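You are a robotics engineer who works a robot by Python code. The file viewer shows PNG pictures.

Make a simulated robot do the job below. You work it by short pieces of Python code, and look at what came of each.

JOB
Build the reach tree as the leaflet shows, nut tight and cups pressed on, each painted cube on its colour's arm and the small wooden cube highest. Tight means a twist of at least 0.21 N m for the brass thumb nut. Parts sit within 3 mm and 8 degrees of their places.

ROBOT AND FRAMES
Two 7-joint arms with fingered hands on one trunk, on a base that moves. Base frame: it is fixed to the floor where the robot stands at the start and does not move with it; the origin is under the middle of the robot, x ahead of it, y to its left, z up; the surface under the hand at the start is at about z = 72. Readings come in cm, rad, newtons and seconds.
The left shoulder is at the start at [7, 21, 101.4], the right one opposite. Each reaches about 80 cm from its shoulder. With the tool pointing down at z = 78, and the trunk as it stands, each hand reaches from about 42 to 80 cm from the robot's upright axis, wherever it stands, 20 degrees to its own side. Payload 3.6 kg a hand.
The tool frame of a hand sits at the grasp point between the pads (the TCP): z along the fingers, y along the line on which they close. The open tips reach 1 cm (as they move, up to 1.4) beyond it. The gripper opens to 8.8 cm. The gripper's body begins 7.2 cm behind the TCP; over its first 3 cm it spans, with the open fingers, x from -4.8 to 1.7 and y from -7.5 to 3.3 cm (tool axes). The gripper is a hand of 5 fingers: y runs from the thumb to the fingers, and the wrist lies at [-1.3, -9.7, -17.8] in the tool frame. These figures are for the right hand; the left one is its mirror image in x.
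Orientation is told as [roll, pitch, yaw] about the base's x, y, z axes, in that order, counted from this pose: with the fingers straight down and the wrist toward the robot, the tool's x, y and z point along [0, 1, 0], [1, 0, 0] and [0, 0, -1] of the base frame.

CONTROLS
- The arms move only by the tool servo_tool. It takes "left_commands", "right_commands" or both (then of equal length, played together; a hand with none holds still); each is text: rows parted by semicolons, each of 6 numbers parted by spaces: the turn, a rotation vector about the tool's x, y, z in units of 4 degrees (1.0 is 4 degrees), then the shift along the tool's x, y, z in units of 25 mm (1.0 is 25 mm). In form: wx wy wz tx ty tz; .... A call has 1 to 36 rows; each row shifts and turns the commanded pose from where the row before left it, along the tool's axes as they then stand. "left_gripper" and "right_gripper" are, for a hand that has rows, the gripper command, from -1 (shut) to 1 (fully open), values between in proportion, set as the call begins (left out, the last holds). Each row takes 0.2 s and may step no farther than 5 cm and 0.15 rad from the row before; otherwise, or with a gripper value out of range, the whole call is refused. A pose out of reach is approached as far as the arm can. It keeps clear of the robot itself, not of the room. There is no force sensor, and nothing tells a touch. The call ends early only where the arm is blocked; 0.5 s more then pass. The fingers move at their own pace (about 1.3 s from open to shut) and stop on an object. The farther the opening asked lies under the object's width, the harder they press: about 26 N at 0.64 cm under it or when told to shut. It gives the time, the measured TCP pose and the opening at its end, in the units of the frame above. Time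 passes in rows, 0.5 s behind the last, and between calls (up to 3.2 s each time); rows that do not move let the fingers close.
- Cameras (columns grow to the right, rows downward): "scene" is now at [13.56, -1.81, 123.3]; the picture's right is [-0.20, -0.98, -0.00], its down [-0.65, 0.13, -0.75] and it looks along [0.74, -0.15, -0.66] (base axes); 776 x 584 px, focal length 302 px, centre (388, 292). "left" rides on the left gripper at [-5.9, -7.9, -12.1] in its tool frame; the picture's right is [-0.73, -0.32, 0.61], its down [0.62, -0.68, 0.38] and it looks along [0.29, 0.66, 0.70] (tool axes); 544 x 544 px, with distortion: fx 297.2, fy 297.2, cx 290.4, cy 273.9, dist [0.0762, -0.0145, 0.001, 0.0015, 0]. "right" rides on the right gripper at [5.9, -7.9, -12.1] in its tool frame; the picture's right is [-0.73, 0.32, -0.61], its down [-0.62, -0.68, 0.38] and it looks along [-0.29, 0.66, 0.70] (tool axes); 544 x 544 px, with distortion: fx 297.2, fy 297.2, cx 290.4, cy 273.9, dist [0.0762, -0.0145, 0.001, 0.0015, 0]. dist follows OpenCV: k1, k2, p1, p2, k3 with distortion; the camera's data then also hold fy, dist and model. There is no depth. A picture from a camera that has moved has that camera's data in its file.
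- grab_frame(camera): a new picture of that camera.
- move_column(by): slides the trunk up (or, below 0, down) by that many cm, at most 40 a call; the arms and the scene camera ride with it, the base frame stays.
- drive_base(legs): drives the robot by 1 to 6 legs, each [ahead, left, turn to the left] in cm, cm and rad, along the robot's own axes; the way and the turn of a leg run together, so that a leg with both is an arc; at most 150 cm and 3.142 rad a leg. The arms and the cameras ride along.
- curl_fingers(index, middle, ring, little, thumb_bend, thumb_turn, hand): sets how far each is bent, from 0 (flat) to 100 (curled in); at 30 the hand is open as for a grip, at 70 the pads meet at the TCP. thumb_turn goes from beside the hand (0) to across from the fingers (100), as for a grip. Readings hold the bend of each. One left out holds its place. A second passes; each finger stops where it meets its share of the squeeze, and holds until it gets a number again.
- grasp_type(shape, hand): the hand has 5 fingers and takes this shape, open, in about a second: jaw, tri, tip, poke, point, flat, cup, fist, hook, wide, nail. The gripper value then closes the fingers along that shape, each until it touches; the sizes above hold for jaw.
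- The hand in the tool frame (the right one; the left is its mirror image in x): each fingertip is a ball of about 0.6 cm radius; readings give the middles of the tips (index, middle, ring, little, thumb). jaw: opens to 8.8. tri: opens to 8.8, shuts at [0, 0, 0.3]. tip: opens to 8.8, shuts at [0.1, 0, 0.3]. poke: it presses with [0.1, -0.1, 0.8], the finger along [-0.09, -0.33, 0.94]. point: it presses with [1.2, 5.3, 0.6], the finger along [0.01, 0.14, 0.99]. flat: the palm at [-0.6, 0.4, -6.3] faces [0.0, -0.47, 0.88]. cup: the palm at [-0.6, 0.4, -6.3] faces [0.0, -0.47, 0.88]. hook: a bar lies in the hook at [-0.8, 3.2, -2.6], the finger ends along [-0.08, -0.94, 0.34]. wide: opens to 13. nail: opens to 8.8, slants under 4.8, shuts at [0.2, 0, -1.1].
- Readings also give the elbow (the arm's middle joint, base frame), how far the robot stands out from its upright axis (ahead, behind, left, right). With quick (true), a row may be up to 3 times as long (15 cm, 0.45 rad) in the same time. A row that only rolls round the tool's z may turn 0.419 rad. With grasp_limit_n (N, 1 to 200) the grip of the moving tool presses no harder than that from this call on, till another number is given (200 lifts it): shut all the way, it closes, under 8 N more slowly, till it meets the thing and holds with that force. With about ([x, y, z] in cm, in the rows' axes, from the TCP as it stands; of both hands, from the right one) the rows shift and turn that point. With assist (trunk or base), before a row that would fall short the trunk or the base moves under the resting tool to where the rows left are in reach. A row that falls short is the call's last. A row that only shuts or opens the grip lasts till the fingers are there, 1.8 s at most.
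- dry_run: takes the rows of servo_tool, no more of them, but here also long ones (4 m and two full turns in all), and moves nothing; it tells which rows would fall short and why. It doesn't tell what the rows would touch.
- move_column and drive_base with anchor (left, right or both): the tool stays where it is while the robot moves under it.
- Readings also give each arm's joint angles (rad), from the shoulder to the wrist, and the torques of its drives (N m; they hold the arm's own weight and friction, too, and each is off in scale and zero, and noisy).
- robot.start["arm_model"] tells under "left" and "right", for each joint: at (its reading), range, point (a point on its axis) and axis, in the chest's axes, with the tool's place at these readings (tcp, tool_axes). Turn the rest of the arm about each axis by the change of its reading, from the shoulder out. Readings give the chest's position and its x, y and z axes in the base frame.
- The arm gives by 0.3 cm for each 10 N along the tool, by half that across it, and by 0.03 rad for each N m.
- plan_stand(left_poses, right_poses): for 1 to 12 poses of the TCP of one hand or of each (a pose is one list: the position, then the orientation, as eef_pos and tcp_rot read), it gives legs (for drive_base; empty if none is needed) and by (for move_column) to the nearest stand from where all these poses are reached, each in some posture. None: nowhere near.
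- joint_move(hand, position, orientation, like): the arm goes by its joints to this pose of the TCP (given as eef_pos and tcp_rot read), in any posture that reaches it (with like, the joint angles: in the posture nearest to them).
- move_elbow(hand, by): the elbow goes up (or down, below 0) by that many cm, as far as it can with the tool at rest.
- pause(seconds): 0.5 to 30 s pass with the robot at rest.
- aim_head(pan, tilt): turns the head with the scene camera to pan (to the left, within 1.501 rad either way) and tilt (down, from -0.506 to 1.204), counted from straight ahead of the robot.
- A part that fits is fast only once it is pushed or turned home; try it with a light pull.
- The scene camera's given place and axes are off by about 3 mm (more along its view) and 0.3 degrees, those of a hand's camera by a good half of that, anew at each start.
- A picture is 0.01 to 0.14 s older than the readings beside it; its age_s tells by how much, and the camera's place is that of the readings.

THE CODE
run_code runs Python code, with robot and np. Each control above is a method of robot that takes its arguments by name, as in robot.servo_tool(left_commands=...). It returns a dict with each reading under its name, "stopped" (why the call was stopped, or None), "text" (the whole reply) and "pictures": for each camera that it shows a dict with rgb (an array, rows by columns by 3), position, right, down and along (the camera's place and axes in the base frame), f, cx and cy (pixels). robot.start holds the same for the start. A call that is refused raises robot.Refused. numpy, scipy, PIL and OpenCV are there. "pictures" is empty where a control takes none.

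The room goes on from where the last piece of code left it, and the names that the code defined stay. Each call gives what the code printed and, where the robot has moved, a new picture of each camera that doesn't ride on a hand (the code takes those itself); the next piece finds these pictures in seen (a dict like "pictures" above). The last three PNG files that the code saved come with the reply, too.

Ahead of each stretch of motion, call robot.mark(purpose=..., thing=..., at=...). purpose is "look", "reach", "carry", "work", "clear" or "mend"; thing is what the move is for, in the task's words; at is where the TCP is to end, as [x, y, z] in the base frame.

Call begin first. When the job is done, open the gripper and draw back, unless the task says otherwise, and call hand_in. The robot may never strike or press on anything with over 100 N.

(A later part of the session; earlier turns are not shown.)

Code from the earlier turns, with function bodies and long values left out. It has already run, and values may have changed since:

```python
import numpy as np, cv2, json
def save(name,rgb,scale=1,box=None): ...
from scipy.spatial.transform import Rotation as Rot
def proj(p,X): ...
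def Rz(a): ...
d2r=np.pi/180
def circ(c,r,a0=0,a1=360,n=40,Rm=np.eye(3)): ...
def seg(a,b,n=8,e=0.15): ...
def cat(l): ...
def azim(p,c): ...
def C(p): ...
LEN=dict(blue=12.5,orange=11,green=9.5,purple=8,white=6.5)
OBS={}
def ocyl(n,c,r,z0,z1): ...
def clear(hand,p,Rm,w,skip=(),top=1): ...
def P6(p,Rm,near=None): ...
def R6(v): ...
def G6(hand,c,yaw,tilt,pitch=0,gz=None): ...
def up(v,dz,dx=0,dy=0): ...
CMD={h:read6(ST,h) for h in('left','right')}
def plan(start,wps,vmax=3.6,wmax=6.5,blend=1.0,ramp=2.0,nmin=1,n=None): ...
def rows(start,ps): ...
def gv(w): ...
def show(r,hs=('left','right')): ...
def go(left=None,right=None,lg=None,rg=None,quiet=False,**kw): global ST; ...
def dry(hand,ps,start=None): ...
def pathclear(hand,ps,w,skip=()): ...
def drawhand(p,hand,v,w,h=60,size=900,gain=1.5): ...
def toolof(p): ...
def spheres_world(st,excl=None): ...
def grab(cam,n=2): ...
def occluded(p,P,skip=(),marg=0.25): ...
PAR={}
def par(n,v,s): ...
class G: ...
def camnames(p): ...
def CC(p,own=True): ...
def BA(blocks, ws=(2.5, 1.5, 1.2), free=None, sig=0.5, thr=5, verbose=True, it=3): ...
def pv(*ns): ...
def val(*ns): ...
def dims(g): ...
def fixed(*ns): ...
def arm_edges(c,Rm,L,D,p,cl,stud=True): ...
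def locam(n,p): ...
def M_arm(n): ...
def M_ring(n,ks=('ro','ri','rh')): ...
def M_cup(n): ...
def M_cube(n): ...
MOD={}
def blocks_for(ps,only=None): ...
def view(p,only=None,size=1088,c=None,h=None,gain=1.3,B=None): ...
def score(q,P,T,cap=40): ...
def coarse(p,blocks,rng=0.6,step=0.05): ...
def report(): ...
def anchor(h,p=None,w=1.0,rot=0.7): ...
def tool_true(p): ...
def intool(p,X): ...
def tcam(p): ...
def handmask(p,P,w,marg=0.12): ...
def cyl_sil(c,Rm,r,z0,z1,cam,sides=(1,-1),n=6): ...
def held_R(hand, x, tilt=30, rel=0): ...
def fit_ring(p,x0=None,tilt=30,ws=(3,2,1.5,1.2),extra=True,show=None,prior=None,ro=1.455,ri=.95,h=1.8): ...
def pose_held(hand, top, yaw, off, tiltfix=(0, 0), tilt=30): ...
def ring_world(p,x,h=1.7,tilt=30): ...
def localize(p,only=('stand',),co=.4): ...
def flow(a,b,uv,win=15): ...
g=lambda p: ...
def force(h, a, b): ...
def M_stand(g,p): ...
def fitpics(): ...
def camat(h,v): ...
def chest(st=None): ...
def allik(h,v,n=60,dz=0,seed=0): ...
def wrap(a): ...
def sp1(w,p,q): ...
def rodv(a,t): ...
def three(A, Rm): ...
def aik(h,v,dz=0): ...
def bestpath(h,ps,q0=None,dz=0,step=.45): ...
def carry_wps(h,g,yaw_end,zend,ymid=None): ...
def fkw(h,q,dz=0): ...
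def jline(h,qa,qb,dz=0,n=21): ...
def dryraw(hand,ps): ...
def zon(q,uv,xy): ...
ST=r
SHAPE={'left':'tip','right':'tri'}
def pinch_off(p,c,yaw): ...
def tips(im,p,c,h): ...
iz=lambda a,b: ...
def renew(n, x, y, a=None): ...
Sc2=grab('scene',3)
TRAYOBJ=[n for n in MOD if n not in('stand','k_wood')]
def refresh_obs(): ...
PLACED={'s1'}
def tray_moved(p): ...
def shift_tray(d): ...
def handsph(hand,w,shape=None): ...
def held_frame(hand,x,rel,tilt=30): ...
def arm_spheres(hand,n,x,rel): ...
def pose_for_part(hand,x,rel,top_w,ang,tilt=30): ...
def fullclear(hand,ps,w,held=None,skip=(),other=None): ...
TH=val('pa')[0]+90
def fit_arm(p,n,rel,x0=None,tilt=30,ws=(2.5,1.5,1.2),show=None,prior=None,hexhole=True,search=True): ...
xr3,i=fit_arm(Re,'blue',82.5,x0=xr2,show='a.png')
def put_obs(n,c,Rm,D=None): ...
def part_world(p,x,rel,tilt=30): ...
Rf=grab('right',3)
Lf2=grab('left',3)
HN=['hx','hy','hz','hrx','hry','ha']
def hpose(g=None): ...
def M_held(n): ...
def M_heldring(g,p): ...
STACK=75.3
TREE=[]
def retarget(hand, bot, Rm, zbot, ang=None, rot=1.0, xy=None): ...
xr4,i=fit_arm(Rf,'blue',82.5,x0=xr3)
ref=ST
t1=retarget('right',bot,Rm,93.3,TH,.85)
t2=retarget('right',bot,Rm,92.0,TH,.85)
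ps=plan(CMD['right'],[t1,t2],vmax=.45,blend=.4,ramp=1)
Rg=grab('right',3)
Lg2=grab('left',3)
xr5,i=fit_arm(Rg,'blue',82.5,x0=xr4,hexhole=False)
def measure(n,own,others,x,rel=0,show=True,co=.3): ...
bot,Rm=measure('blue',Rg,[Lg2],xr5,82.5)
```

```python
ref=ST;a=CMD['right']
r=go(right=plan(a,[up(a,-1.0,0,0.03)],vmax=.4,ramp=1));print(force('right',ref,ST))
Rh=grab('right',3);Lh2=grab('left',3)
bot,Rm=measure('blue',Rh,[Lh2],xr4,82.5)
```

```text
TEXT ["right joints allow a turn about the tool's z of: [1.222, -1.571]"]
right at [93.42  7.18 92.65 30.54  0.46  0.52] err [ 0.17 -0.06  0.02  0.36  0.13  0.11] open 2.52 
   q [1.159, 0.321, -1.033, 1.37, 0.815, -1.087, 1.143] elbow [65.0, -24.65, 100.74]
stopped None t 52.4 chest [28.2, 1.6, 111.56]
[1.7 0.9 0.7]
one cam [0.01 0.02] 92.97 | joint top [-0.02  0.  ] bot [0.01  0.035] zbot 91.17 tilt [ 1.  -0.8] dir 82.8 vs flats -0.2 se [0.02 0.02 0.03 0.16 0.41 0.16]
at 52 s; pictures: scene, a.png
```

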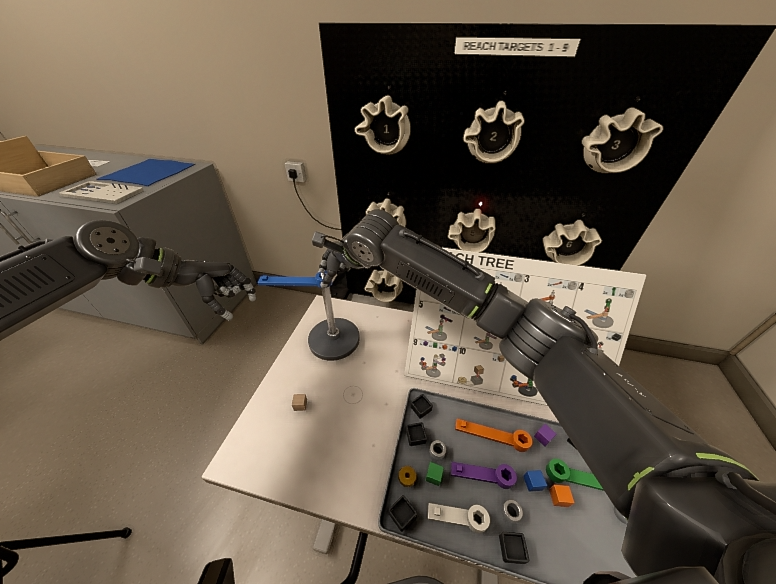

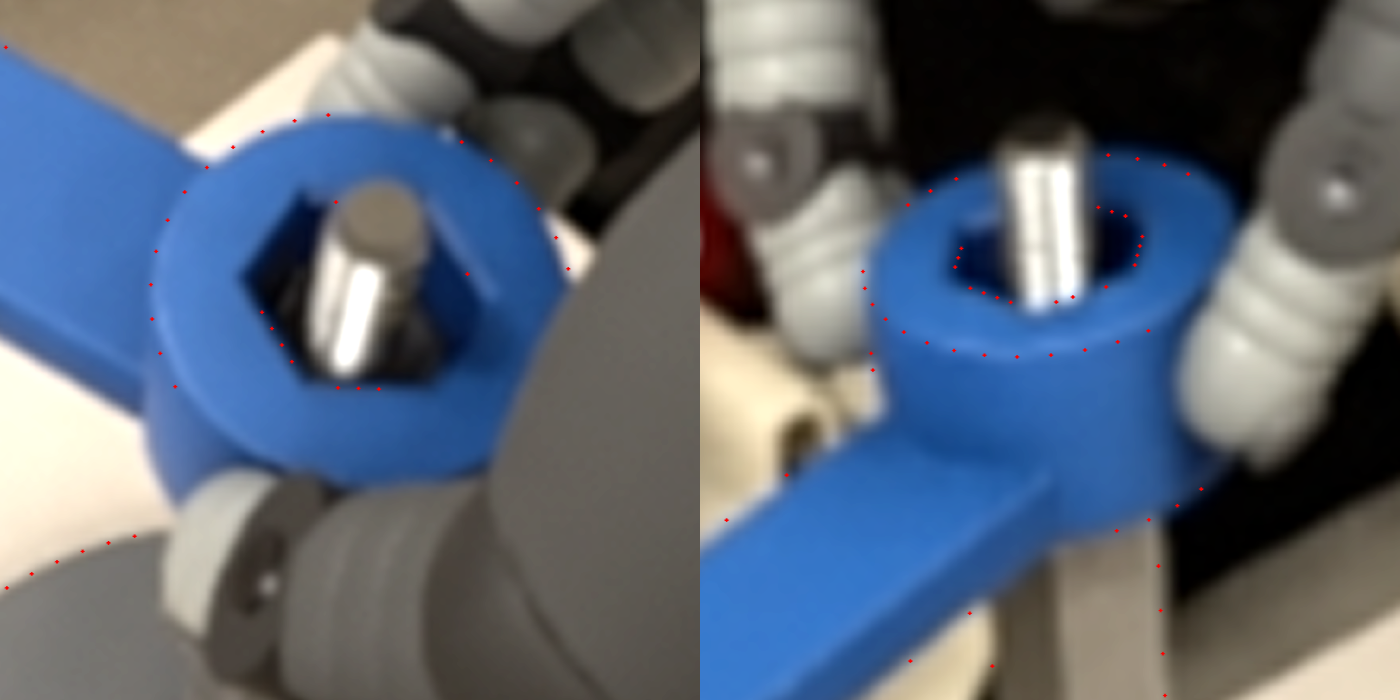

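```python
a=CMD['right'];end=up(a,75.36-bot[2],0.06,0.02)
ps=plan(a,[end],vmax=1.4,ramp=3);print(dry('right',ps),fullclear('right',ps,3.1,None,skip=('post','stub')))
r=go(right=ps)
Ri=grab('right',3);Li=grab('left',3);Si=grab('scene',3)
bot,Rm=measure('blue',Ri,[Li],xr4,82.5);save('b.png',np.hstack([Ri['rgb'],Li['rgb']]))
```

```text
every row is in reach [(0.62, 't_s1', 'index', 14), (2.01, 'base', 'index', 14), (3.41, 'table', 'index', 14), (6.81, 'leaflet', 'wrist', 14), (11.57, 'otherhand', 'cam', 11)]
TEXT ["right joints allow a turn about the tool's z of: [1.222, -0.349]"]
right at [93.36  7.3  76.95 30.54  0.46  0.52] err [0.05 0.04 0.13 0.36 0.13 0.11] open 2.64 
   q [0.962, 0.26, -1.138, 1.127, 0.707, -0.74, 1.101] elbow [62.02, -22.75, 94.8]
stopped None t 55.7 chest [28.26, 1.55, 111.26]
one cam [0.09 0.01] 77.28 | joint top [0.07 0.03] bot [0.049 0.056] zbot 75.38 tilt [0.6 0.6] dir 83.1 vs flats 0.1 se [0.02 0.01 0.03 0.16 0.47 0.15]
at 56 s; pictures: scene, a.png, b.png
```

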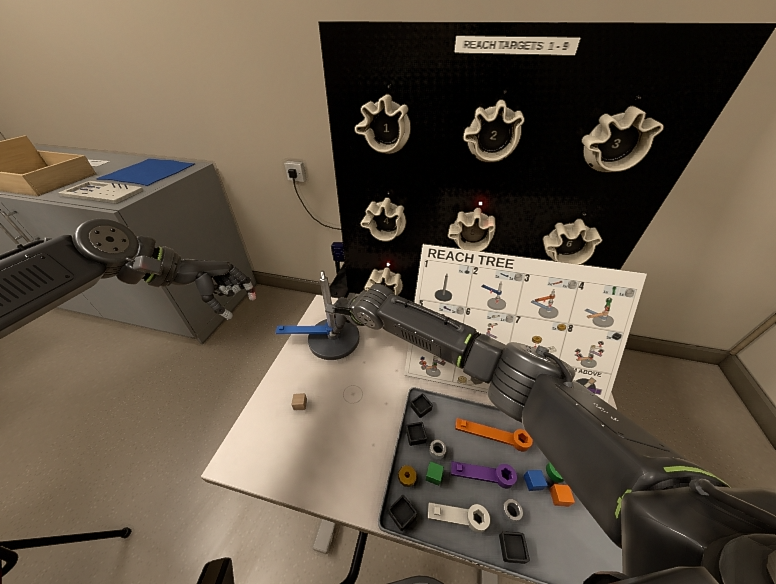

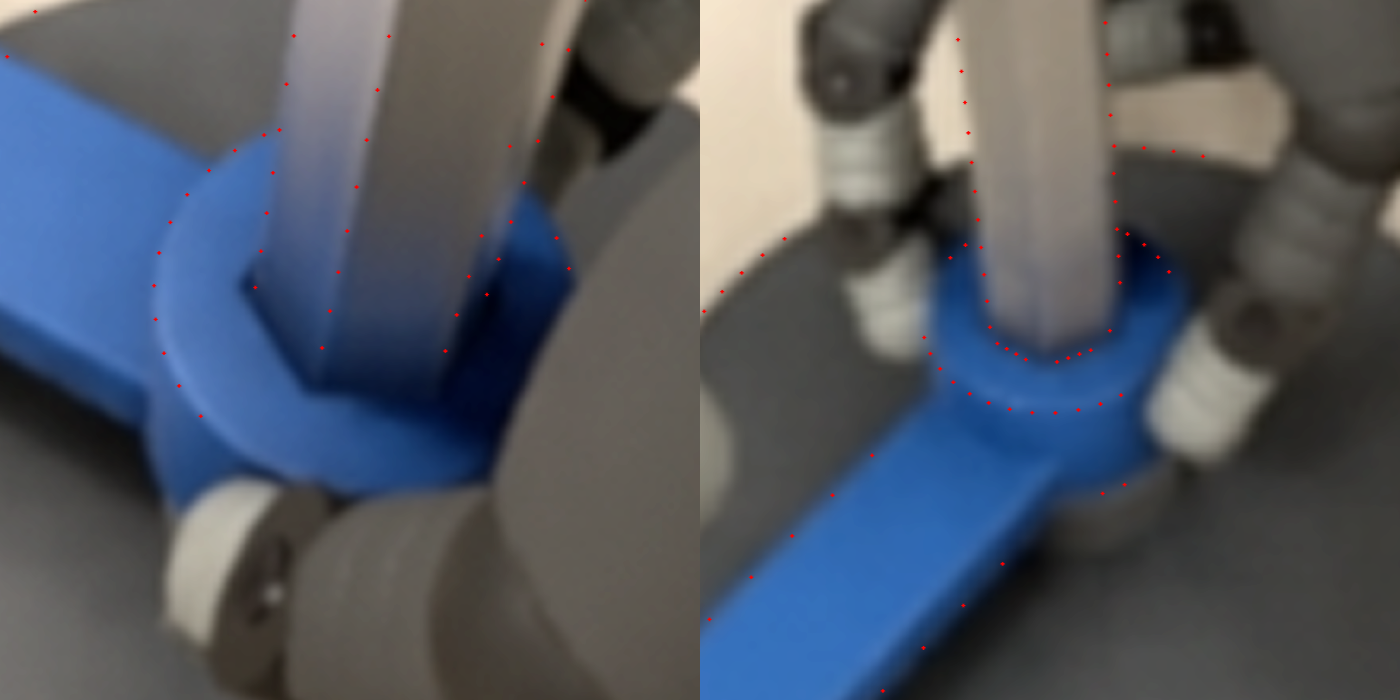

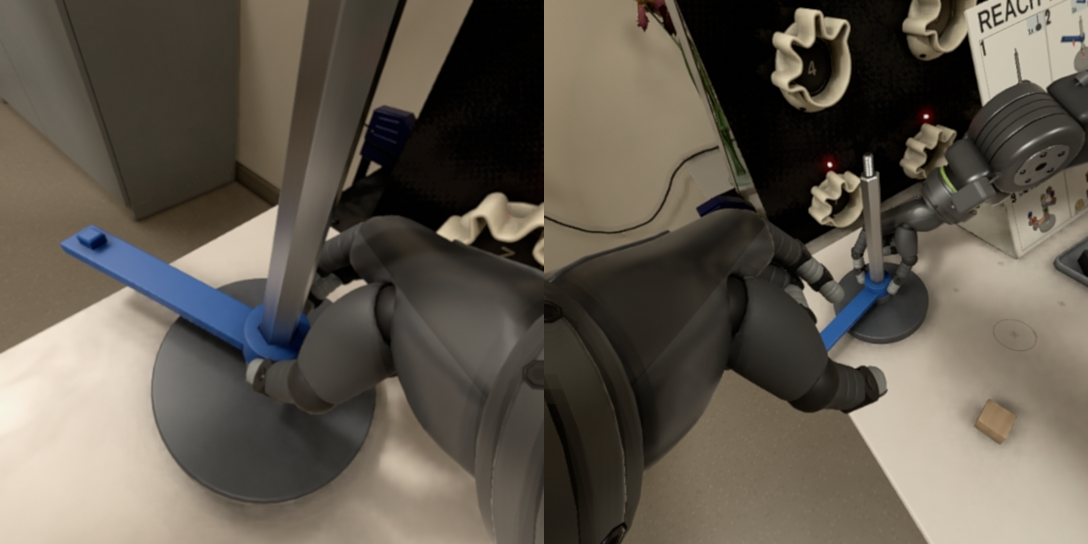

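```python
POST=val('px','py');put_obs('blue',np.r_[POST,75.3],Rz(TH*d2r));STACK=77.3;refresh_obs()
for yaw in(40,50,60,70):
    v=np.r_[85,-10,97,30,0,yaw];q=camat('right',v);print(yaw,q['position'].round(0),round(azim(q,np.r_[POST,0])),proj(q,np.array([np.r_[POST,z] for z in(94,85,74)])).round(0).tolist(),clear('right',v[:3],R6(v),4.5),len(aik('right',v)[0]) if aik('right',v) else None)
def scan(h,n,z,w,shape,yaws=range(-150,151,10),tilt=30):
    old=SHAPE[h];SHAPE[h]=shape;s='';key=n+'_hub' if n in LEN else n
    for yaw in yaws:
        v=G6(h,(*val(n+'x',n+'y'),z),yaw,tilt);o=aik(h,v)
        if o is None or not (o[2]>.1).any():continue
        c=clear(h,v[:3],R6(v),w,skip=(key,'table'))
        if c[0]>-0.05:s+=f' {yaw}:{c[0]:.1f}'
    SHAPE[h]=old;print(h,n,shape,s)
for sh in('tip','tri'):
    scan('left','s2',73.42,3.8,sh);scan('left','orange',73.5,4.4,sh);scan('left','s3',73.42,3.8,sh)
    for n in('s3','s4','s5'):scan('right',n,73.42,3.8,sh)
    for n in('green','purple','white'):scan('right',n,73.5,4.3,sh)
```

```text
40 [ 80. -16. 110.] -120 [[262.0, 176.0], [255.0, 241.0], [250.0, 294.0]] (6.39, 'leaflet', 'curled') 32
50 [ 81. -17. 110.] -118 [[295.0, 180.0], [282.0, 244.0], [272.0, 296.0]] (6.42, 'leaflet', 'curled') 33
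60 [ 82. -17. 110.] -115 [[327.0, 188.0], [308.0, 251.0], [293.0, 301.0]] (5.31, 'panel', 'wrist') 28
70 [ 83. -18. 110.] -112 [[359.0, 199.0], [334.0, 260.0], [314.0, 309.0]] (3.52, 'panel', 'wrist') 18
left s2 tip  -90:0.3 -80:0.8 -70:0.6 -60:0.2
left orange tip  -50:0.8 -40:1.1 -30:1.1 -20:1.1 -10:1.1
left s3 tip  -100:0.2 -90:0.2 -80:0.2 -70:0.2 -60:0.3 -50:0.1
right s3 tip  30:0.2 40:0.3 50:0.2 60:0.2 70:0.2 80:0.2 90:0.4 100:0.2 110:0.3 120:0.5 130:0.1
right s4 tip  -60:0.2 -50:0.1 -40:-0.0 0:0.0 10:0.2 120:0.1 130:0.0
right s5 tip  -50:0.1 -40:0.5 -30:0.7 -20:0.7 -10:0.5 0:0.2 140:0.4 150:0.5
right green tip  20:0.4 30:0.1
right purple tip  0:0.1 10:0.5 20:0.5 30:0.1 110:0.1 120:0.4 130:0.7 140:0.8 150:0.4
right white tip  110:0.1 120:0.4 130:0.7 140:0.9 150:1.0
left s2 tri  -90:0.3 -80:0.8 -70:0.6 -60:0.2
left orange tri  -50:0.2 -40:0.7 -30:1.1 -20:1.0 -10:0.9
left s3 tri  -100:0.2 -90:0.2 -80:0.2 -70:0.2 -60:0.0
right s3 tri  40:0.1 50:0.2 60:0.2 70:0.2 80:0.2 90:0.4 100:0.1
right s4 tri  -40:0.1 120:0.1 130:0.0
right s5 tri  -30:0.1 -20:0.6 -10:0.5 0:0.2 140:0.4 150:0.5
right green tri  30:0.1
right purple tri  0:0.1 10:0.5 20:0.5 30:0.1 130:0.3 140:0.4 150:0.1
right white tri  130:0.3 140:0.6 150:0.8
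at 56 s; pictures: none, as the robot has not moved
```

```python
def backoff(v,d): b=np.array(v,float);b[:3]-=R6(v)[:,2]*d;return b
parkR=np.r_[85,-10,97,30,0,40]
a=CMD['right'];psR=plan(a,[backoff(a,6),np.r_[88,-3,90,30,0,15],parkR],blend=1.0)
g2=G6('left',(*val('s2x','s2y'),73.42),-78,30)
psL=plan(CMD['left'],[up(g2,12,3,7),backoff(g2,4)],blend=1.5)
print(len(psR),fullclear('right',psR,4.5,other=psL),dry('right',psR))
print(len(psL),fullclear('left',psL,3.9,other=psR),dry('left',psL+[g2]))
robot.mark(purpose='clear',thing='blue arm',at=parkR[:3].tolist())
r=go(right=[CMD['right']],rg=4.5,quiet=True)
robot.mark(purpose='reach',thing='second spacer',at=g2[:3].round(1).tolist())
r=go(left=psL,right=psR,lg=3.85)
Lj=grab('left',3);Rj=grab('right',3);Sj=grab('scene',2);save('a.png',np.hstack([Lj['rgb'],Rj['rgb']]),1.3)
```

```text
11 [(0.43, 'blue_hub', 'thumb', 0), (1.26, 'post', 'index', 1), (1.49, 'blue_bar', 'thumb', 0), (1.68, 't_s1', 'index', 0), (2.76, 'base', 'index', 0)] every row is in reach
15 [(2.0, 'c2', 'thumb', 14), (2.59, 's2', 'thumb', 14), (3.52, 'k_green', 'thumb', 14), (3.99, 'c1', 'curled', 14), (4.01, 'table', 'thumb', 14)] every row is in reach
TEXT ["right joints allow a turn about the tool's z of: [1.222, -0.349]"]
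TEXT ["left joints allow a turn about the tool's z of: [0.873, -2.094]", "right joints allow a turn about the tool's z of: [1.92, -0.698]"]
left at [ 65.35 -11.38  77.18 -29.91   0.29 -77.86] err [0.33 0.08 0.04 0.09 0.29 0.14] open 3.88 
   q [1.253, 0.134, -1.773, 1.415, 1.997, -0.737, -0.298] elbow [62.4, 26.32, 100.93]
right at [ 84.89 -10.18  97.1   30.19  -0.23  39.82] err [-0.11 -0.18  0.1   0.19 -0.23 -0.18] open 4.43 
   q [1.162, 0.806, -0.915, 1.504, 1.742, -1.236, 0.101] elbow [59.28, -38.29, 103.94]
stopped None t 61.9 chest [28.14, 1.36, 111.1]
at 62 s; pictures: scene, a.png
```

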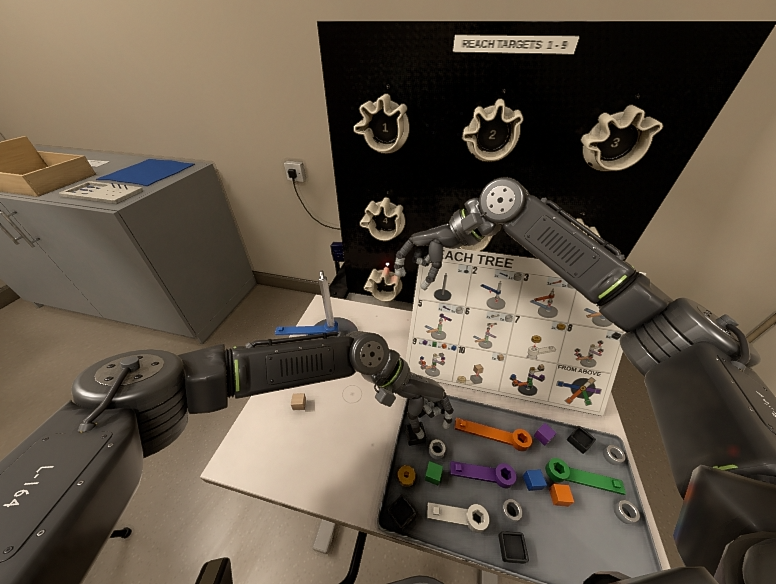

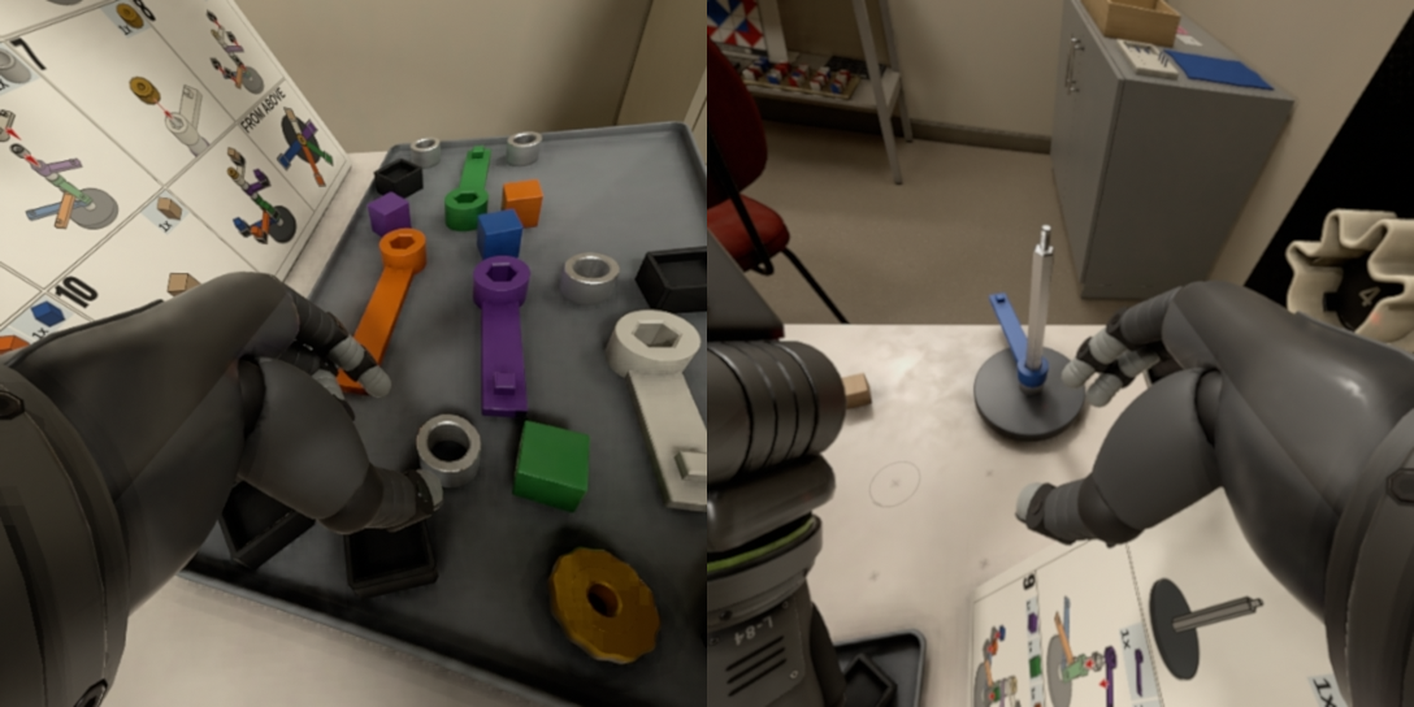

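```python
def refit(ps,ws=(2,1.5,1.2),co=.5,verbose=True):
    for p in ps:
        p.setdefault('zlo',STACK+.4)
        if p['cam']!='scene':
            bl=blocks_for([p]);coarse(p,bl,co);ow=camnames(p)[1];BA(bl,ws=(2,),free=lambda k:k in ow,verbose=False)
    BA(blocks_for(ps),ws=ws,free=lambda k:k not in('px','py','zb','rb','zh','zs','rs','paf','pc','pa'),verbose=verbose);refresh_obs()
    for p in ps:
        if p['cam']!='scene':print(p['cam'],'own',val(*camnames(p)[1]).round(2),'tool',P6(*tool_true(p),near=p['cmd'][p['cam']][5]).round(2),'cmd',p['cmd'][p['cam']].round(2))
MOD.pop('blue')
TRAYOBJ.remove('blue')
refit([Lj,Sj,Rj,Sc2]);pv('s2x','s2y','nr','ni','nh','zf')
anchor('left',Lj)
g2=G6('left',(*val('s2x','s2y'),73.42),-78,30)
ps=plan(CMD['left'],[up(g2,2,.5,0),g2],vmax=1.3,blend=.6);print(len(ps),fullclear('left',ps,3.85,skip=('table',)),dry('left',ps))
save('a.png',view(Lj,c=(400,320),h=200))
```

```text
BA n 2071 sd 0.265
left own [-0.05 -0.    0.04 -0.01 -0.02  0.02] tool [ 65.11 -11.35  77.22 -29.84   0.08 -77.89] cmd [ 65.02 -11.46  77.14 -30.     0.   -78.  ]
right own [-0.08  0.03  0.11  0.   -0.06  0.04] tool [ 85.05 -10.24  97.15  30.19  -0.19  39.77] cmd [ 85. -10.  97.  30.   0.  40.]
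s2x=62.922(0.018) s2y=-11.917(0.020) nr=1.500(0.006) ni=0.443(0.005) nh=1.489(0.014) zf=72.338(0.039)
anchor left [0.17 0.1  0.06 0.14 0.14 0.12]
6 [(0.45, 's2', 'thumb', 4), (0.92, 'c2', 'thumb', 5), (1.01, 'k_green', 'thumb', 5), (1.82, 'c1', 'curled', 5), (2.13, 'purple_bar', 'index', 5)] every row is in reach
at 62 s; pictures: scene, a.png
```

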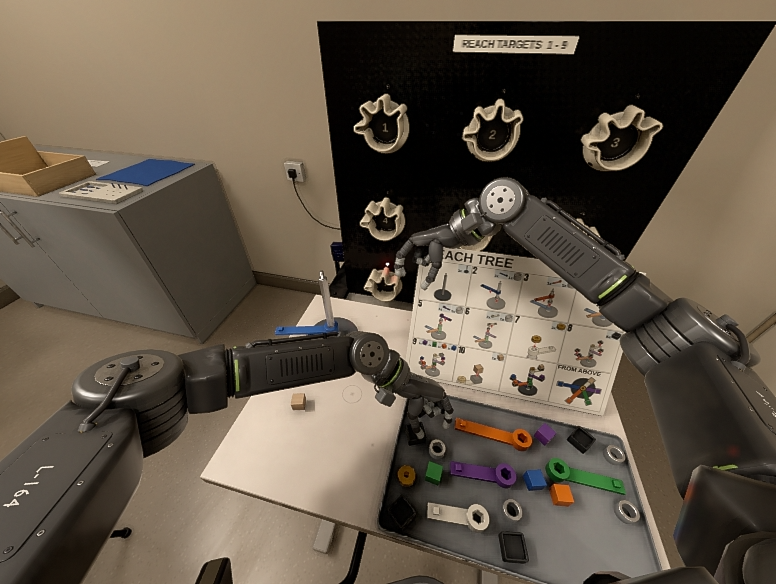

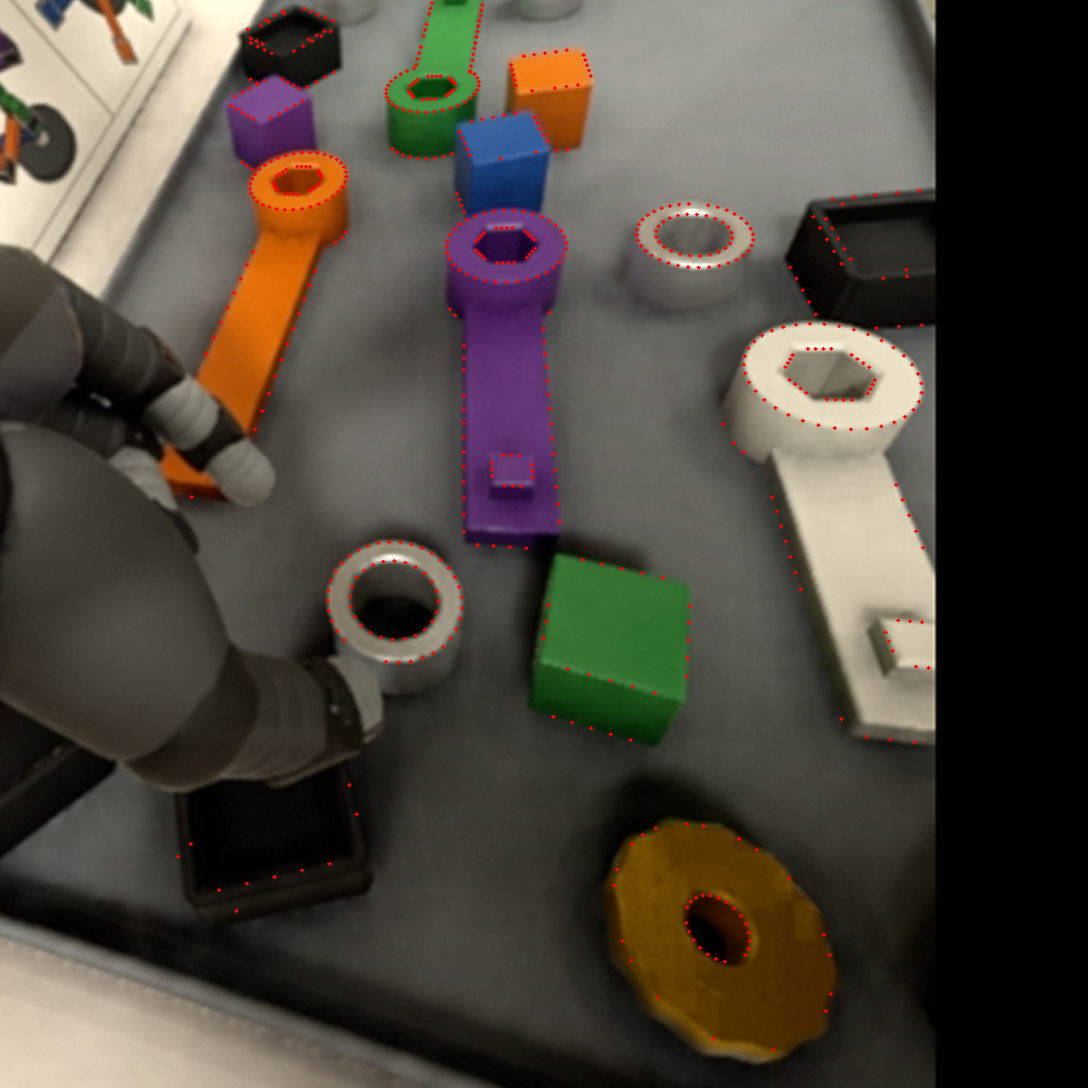

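```python
r=go(left=ps,quiet=True)
Lk=grab('left',2);x0_,i=fit_ring(Lk,h=1.68,extra=False,show='b.png');print('before closing',x0_.round(2),i['n'],i['sd'])
def carry_plan(h,top,via,vmax=3.4,wmax=6.5,lift=5):
    a=CMD[h];d=top[:2]-via[-1][:2];d/=np.linalg.norm(d)
    return plan(a,[up(a,lift)]+via+[up(top,2.0,*(-2.2*d)),top],vmax=vmax,wmax=wmax,blend=.8,ramp=2.5)
if np.abs(x0_[:2]).max()<.3 and i['n']>50:
    r=go(left=[CMD['left']],lg=0,grasp_limit_n=12,quiet=True);OBS.pop('s2');PLACED.add('s2')
    Ll=grab('left',2);x1_,i=fit_ring(Ll,x0=x0_,h=1.68,extra=False);print('closed',x1_.round(2),i['n'],i['sd'],r['left_opening'])
    off=np.r_[x1_[0]+.6*(x1_[2]-.62),x1_[1],.62]
    top=pose_held('left',np.r_[POST,94.9+1.74],22,off)
    ps=carry_plan('left',top,[np.r_[76,2,93,-30,0,-25]]);print(len(ps),fullclear('left',ps[3:],2.7),dry('left',ps+[up(top,-17)]))
```

```text
TEXT ["left joints allow a turn about the tool's z of: [0.873, -0.349]"]
before closing [-0.02  0.14  0.61 -0.53 -0.97] 88 0.2
TEXT ["left joints allow a turn about the tool's z of: [0.873, -0.349]"]
closed [-0.01  0.18  0.74 -0.82  0.27] 78 0.22 2.56
21 [(1.88, 'stub', 'index', 17), (3.29, 'post', 'index', 17), (5.53, 'c2', 'thumb', 0), (6.05, 'k_green', 'thumb', 0), (7.06, 'c1', 'index', 0)] every row is in reach
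at 65 s; pictures: scene, b.png
```

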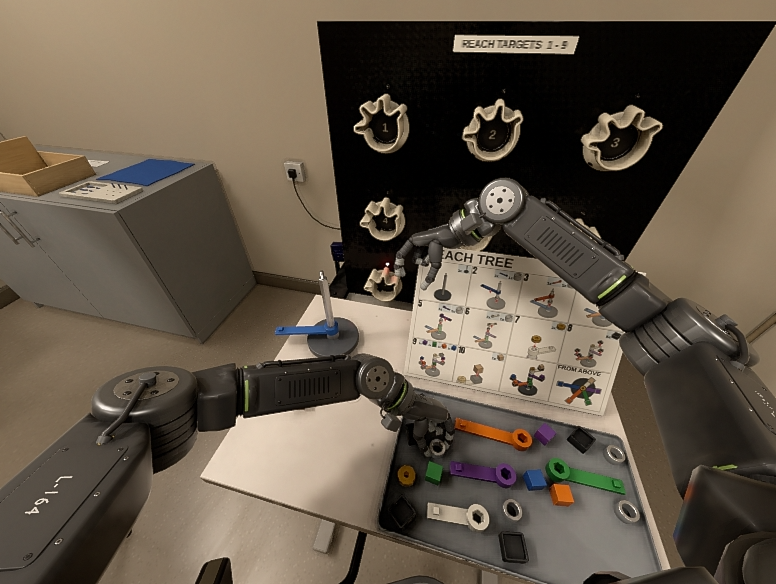

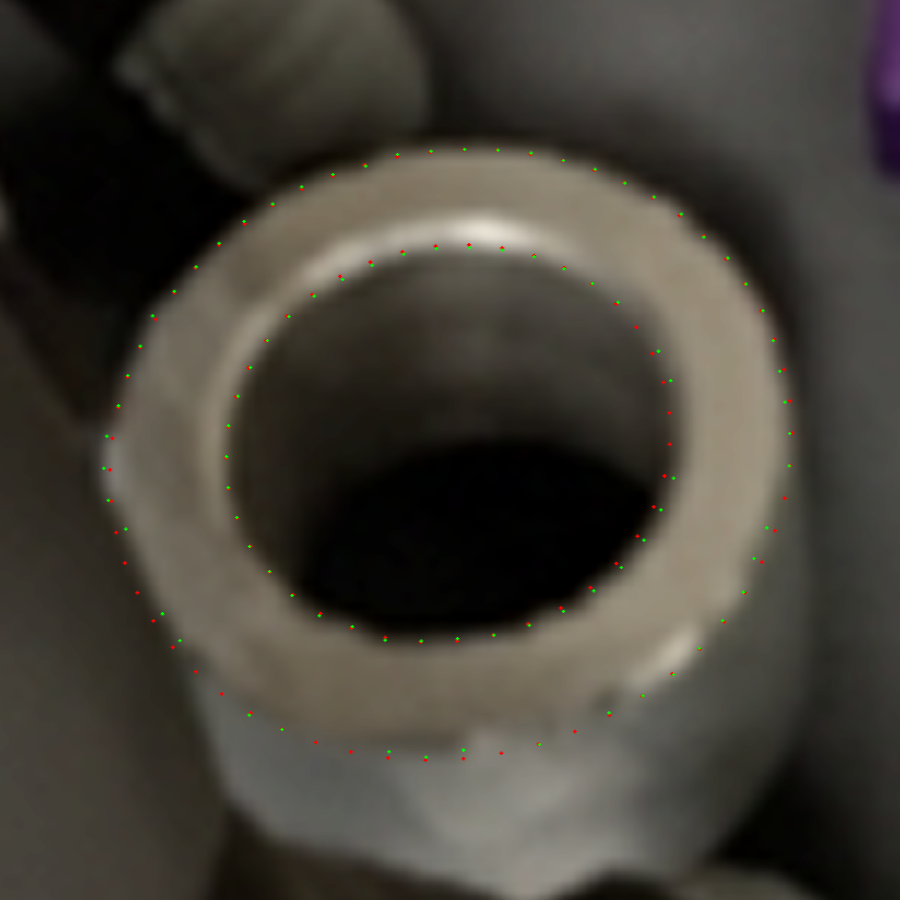

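```python
robot.mark(purpose='carry',thing='second spacer',at=[93.1,7.4,79])
r=go(left=ps)
Lm=grab('left',3);Rm_=grab('right',3);x2_,i=fit_ring(Lm,x0=x1_,h=1.68);print(x2_.round(2),i)
bot,Rm=measure('ring',Lm,[Rm_],x2_)
```

```text
TEXT ["left joints allow a turn about the tool's z of: [2.094, -1.222]"]
left at [ 93.33   7.17  96.07 -29.91   0.23  21.77] err [ 0.23 -0.08 -0.21  0.09  0.23 -0.23] open 2.49 
   q [1.848, 0.393, -1.979, 1.489, 1.115, -0.792, 1.895] elbow [61.06, 34.42, 117.97]
stopped None t 70.1 chest [28.17, 1.34, 111.19]
[-0.03  0.21  0.73 -1.31 -1.29] {'n': 90, 'sd': np.float64(0.36), 'se': array([0.03 , 0.01 , 0.052, 0.445, 0.278])}
one cam [ 0.01 -0.16] 96.58 | joint top [-0.01 -0.17] bot [ 0.037 -0.169] zbot 94.89 tilt [-0.1 -1.6] dir 1.7 vs flats -21.2 se [0.03 0.02 0.03 0.42 0.37 2.27]
at 70 s; pictures: scene, a.png
```

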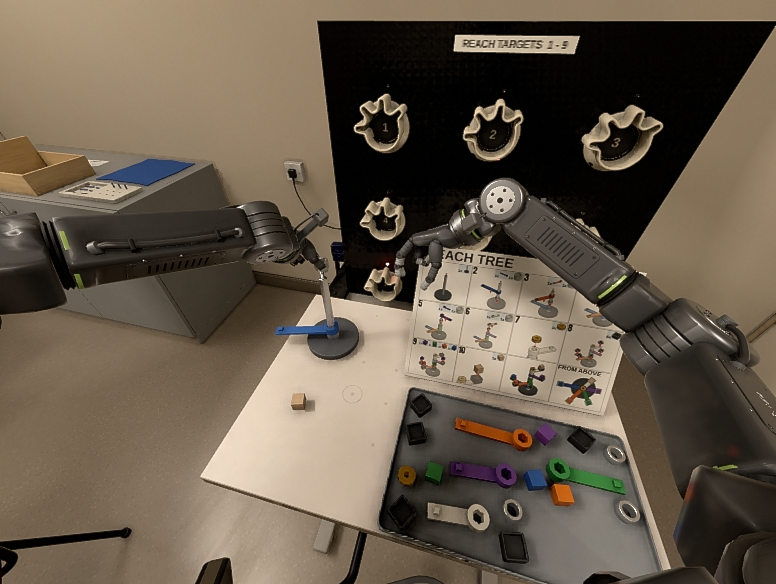

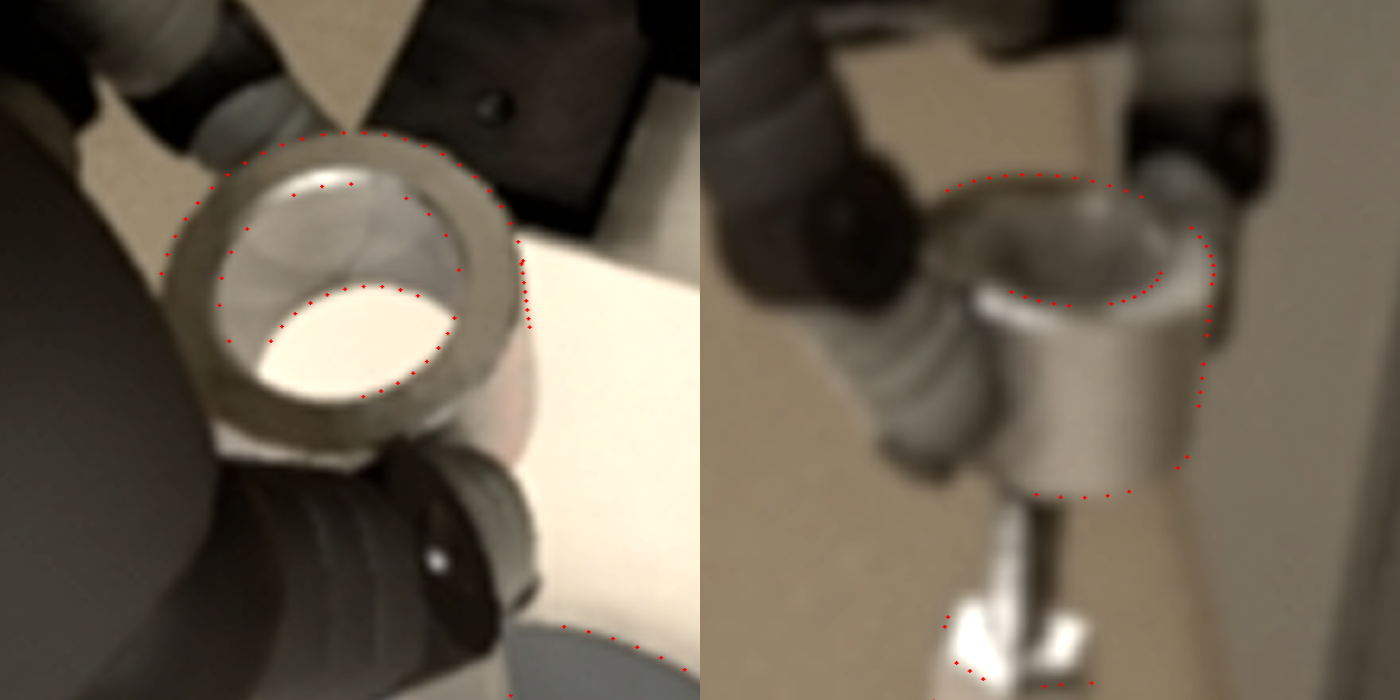

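```python
def insert(h,n,bot,Rm,x,rel=0,ang=None,zend=91.4,rot=.8):
    oh='left' if h=='right' else 'right'
    t1=retarget(h,bot,Rm,93.4,ang,rot);t2=retarget(h,bot,Rm,92.7,ang,rot);t3=retarget(h,bot,Rm,zend,ang,rot);ref=ST
    ps=plan(CMD[h],[t1],vmax=.8,ramp=0.01)+plan(t1,[t3],vmax=.4,ramp=0.01)
    r=go(**{h:ps});F=force(h,ref,ST);print('force',F)
    own=grab(h,3);oth=grab(oh,3);b,R_=measure(n,own,[oth],x,rel)
    return b,R_,F,own,oth
bot,Rm,F,Ln,Rn=insert('left','ring',bot,Rm,x2_)
```

```text
TEXT ["left joints allow a turn about the tool's z of: [1.92, -1.222]"]
left at [ 93.24   7.3   92.75 -29.51   0.97  21.72] err [ 0.14 -0.12 -0.04 -0.04 -0.17 -0.29] open 2.48 
   q [1.78, 0.38, -2.002, 1.468, 1.054, -0.761, 1.932] elbow [61.84, 33.95, 116.53]
stopped None t 72.0 chest [28.17, 1.41, 111.56]
force [-0.2  0.1 -0.4]
one cam [0.04 0.02] 93.11 | joint top [0.04 0.01] bot [ 0.034 -0.012] zbot 91.36 tilt [-0.8  0.2] dir 1.4 vs flats -21.5 se [0.03 0.02 0.04 0.62 0.74 2.45]
at 72 s; pictures: scene, a.png
```

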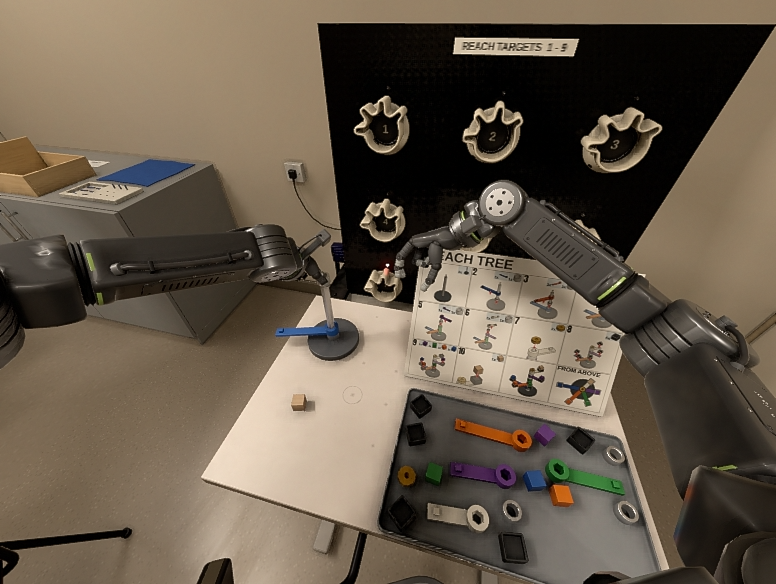

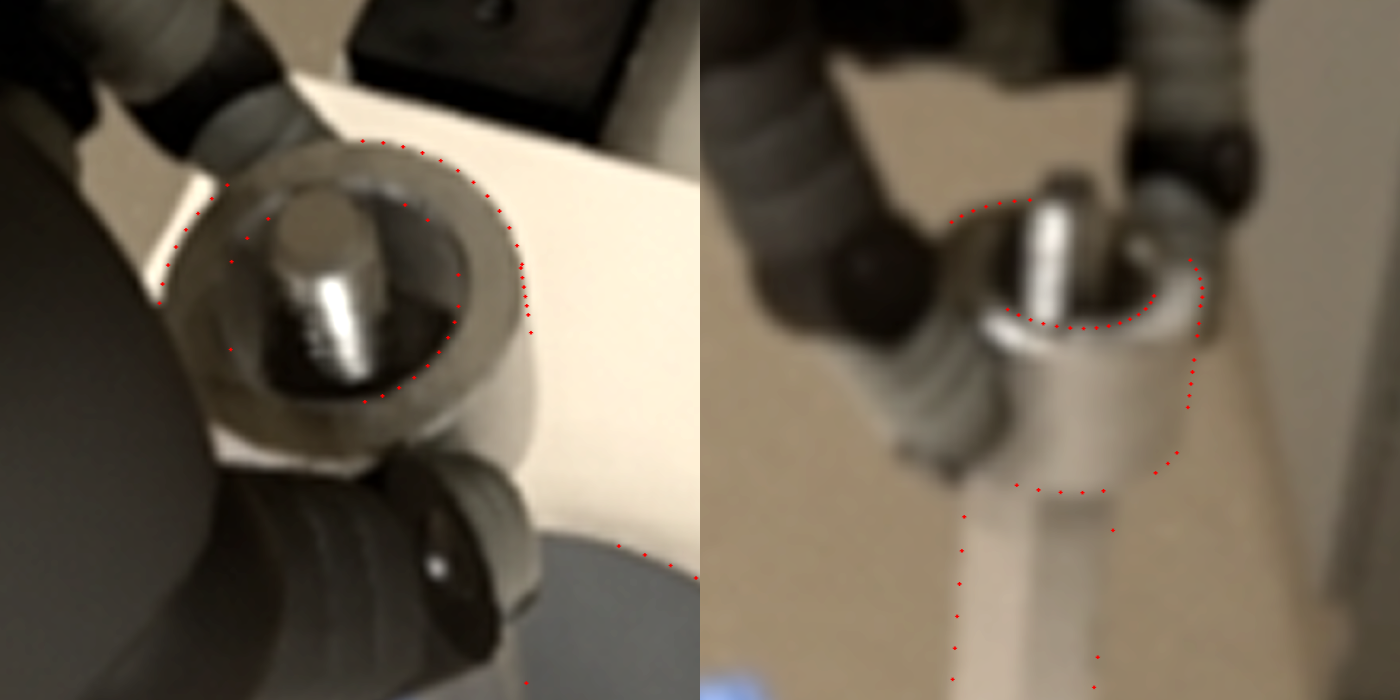

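```python
def slide(h,bot,zseat,dxy=(0,0)):
    a=CMD[h];end=up(a,zseat-bot[2],*dxy);ps=plan(a,[end],vmax=1.5,ramp=2.5);t=dry(h,ps)
    if 'every' not in t:print(t);raise RuntimeError
    return go(**{h:ps})
r=slide('left',bot,77.38)
Lo=grab('left',2);Ro=grab('right',2);bot,Rm=measure('ring',Lo,[Ro],x2_)
if abs(bot[2]-77.35)<.35:
    ocyl('t_s2',POST,1.45,77.3,79.1);STACK=79.1
    robot.mark(purpose='clear',thing='second spacer',at=[80,6,86])
    r=go(left=[CMD['left']],lg=4.2,quiet=True)
    a=CMD['left'];m1=np.r_[79,4,86,-30,0,0];ps=plan(a,[backoff(a,6),m1],blend=1.0);print(fullclear('left',ps,4.2),dry('left',ps))
    r=go(left=ps)
```

```text
TEXT ["left joints allow a turn about the tool's z of: [1.571, -1.222]"]
left at [ 93.18   7.26  78.77 -29.39   1.2   21.77] err [ 0.08 -0.16 -0.04  0.07  0.05 -0.23] open 2.52 
   q [1.504, 0.302, -2.058, 1.295, 0.738, -0.623, 2.126] elbow [62.68, 31.7, 107.83]
stopped None t 74.7 chest [28.2, 1.39, 111.26]
one cam [-0.01 -0.02] 79.18 | joint top [-0.05 -0.01] bot [-0.073 -0.053] zbot 77.32 tilt [-1.4  0.8] dir -0.5 vs flats -23.4 se [0.02 0.01 0.04 0.83 1.23 2.82]
TEXT ["left joints allow a turn about the tool's z of: [1.571, -1.222]"]
[(0.58, 't_s2', 'index', 0), (0.9, 'post', 'index', 2), (1.44, 'blue_hub', 'index', 0), (2.67, 'blue_bar', 'index', 0), (3.42, 't_s1', 'index', 0)] every row is in reach
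TEXT ["left joints allow a turn about the tool's z of: [2.443, -2.443]"]
left at [ 79.22   3.79  85.78 -30.25  -0.06  -0.17] err [ 0.22 -0.21 -0.22 -0.25 -0.06 -0.17] open 4.19 
   q [1.681, 0.559, -2.056, 1.948, 0.618, -0.675, 2.07] elbow [59.74, 38.74, 112.87]
stopped None t 78.6 chest [28.17, 1.32, 111.4]
at 79 s; pictures: scene, a.png
```

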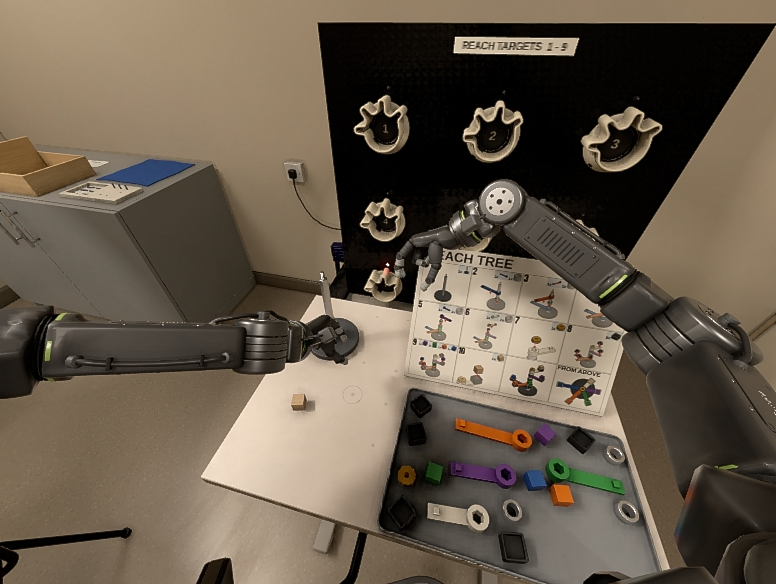

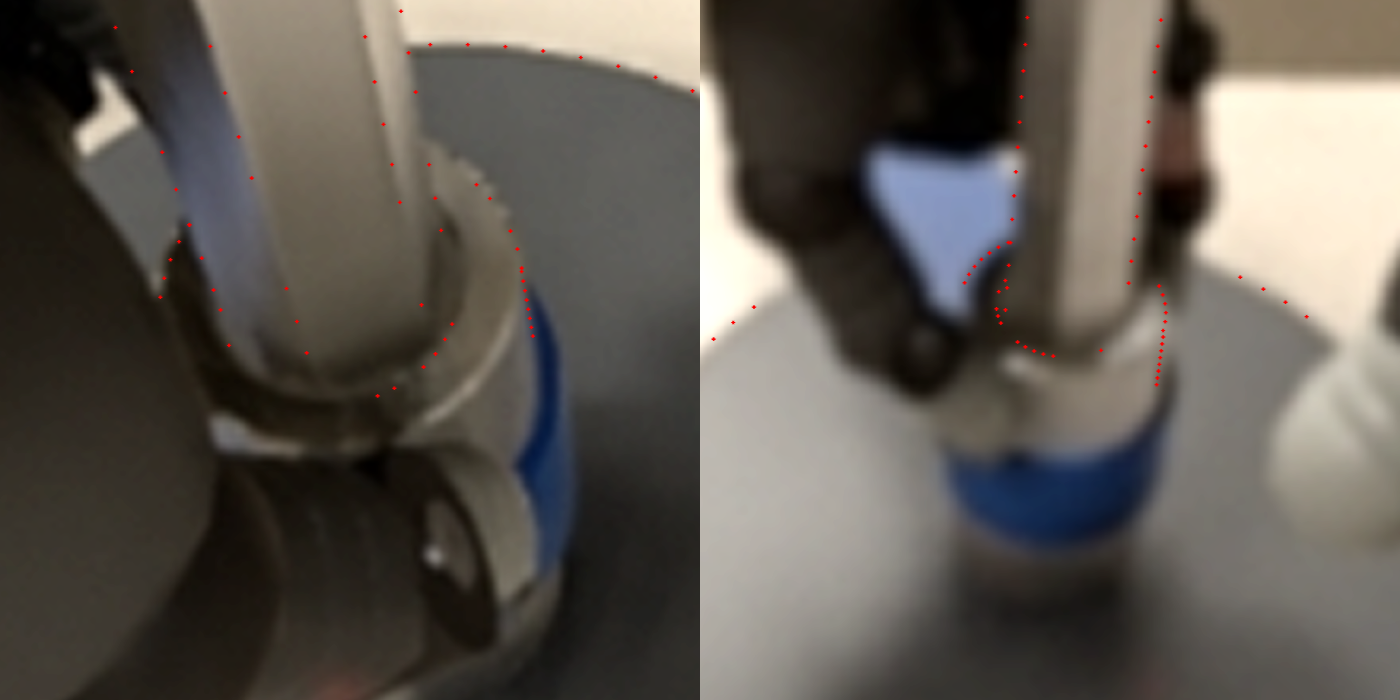

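```python
gO=G6('left',(*val('orangex','orangey'),73.5),-30,30);SHAPE['left']='tri'
robot.mark(purpose='reach',thing='orange arm',at=gO[:3].round(1).tolist())
ps=plan(CMD['left'],[up(gO,9,3,9),backoff(gO,4)],blend=1.3);t=dry('left',ps+[gO,up(gO,6),np.r_[76,0,93,-30,0,10],G6('left',np.r_[POST,96.5],47,30),G6('left',np.r_[POST,80],47,30)]);print(len(ps),fullclear('left',ps,4.4),t)
if 'every' in t:
    ST=robot.grasp_type(shape='tri',hand='left')
    r=go(left=ps,lg=4.4)
    Lp=grab('left',3);Sp=grab('scene',2);refit([Lp,Sp]);pv('orangex','orangey','orangea');save('a.png',view(Lp,c=(340,340),h=200));print(r['left_fingertips'])
```

```text
13 [(2.46, 'orange_hub', 'thumb', 12), (3.18, 'purple_hub', 'thumb', 12), (3.44, 'orange_bar', 'index', 12), (3.73, 'rim0', 'index', 12), (3.83, 'table', 'index', 12)] every row is in reach
TEXT ["left joints allow a turn about the tool's z of: [1.396, -0.524]"]
left at [ 63.52 -26.35  77.11 -30.14   0.   -30.14] err [ 0.06  0.03 -0.11 -0.14  0.   -0.14] open 4.35 
   q [1.169, -0.208, -1.84, 1.457, 0.567, -0.742, 1.677] elbow [60.83, 15.58, 99.39]
stopped None t 82.9 chest [28.15, 1.28, 111.39]
BA n 1187 sd 0.242
left own [-0.02 -0.01  0.01  0.08  0.03 -0.01] tool [ 63.45 -26.45  77.1  -30.1    0.12 -30.18] cmd [ 63.46 -26.38  77.22 -30.     0.   -30.  ]
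orangex=62.361(0.020) orangey=-28.247(0.020) orangea=65.829(0.090)
[[-0.72, 2.82, 0.34], [0.7, 2.86, 0.36], [2.19, -0.58, -4.58], [3.06, -0.71, -5.2], [0.03, -2.76, 0.24]]
at 83 s; pictures: scene, a.png
```

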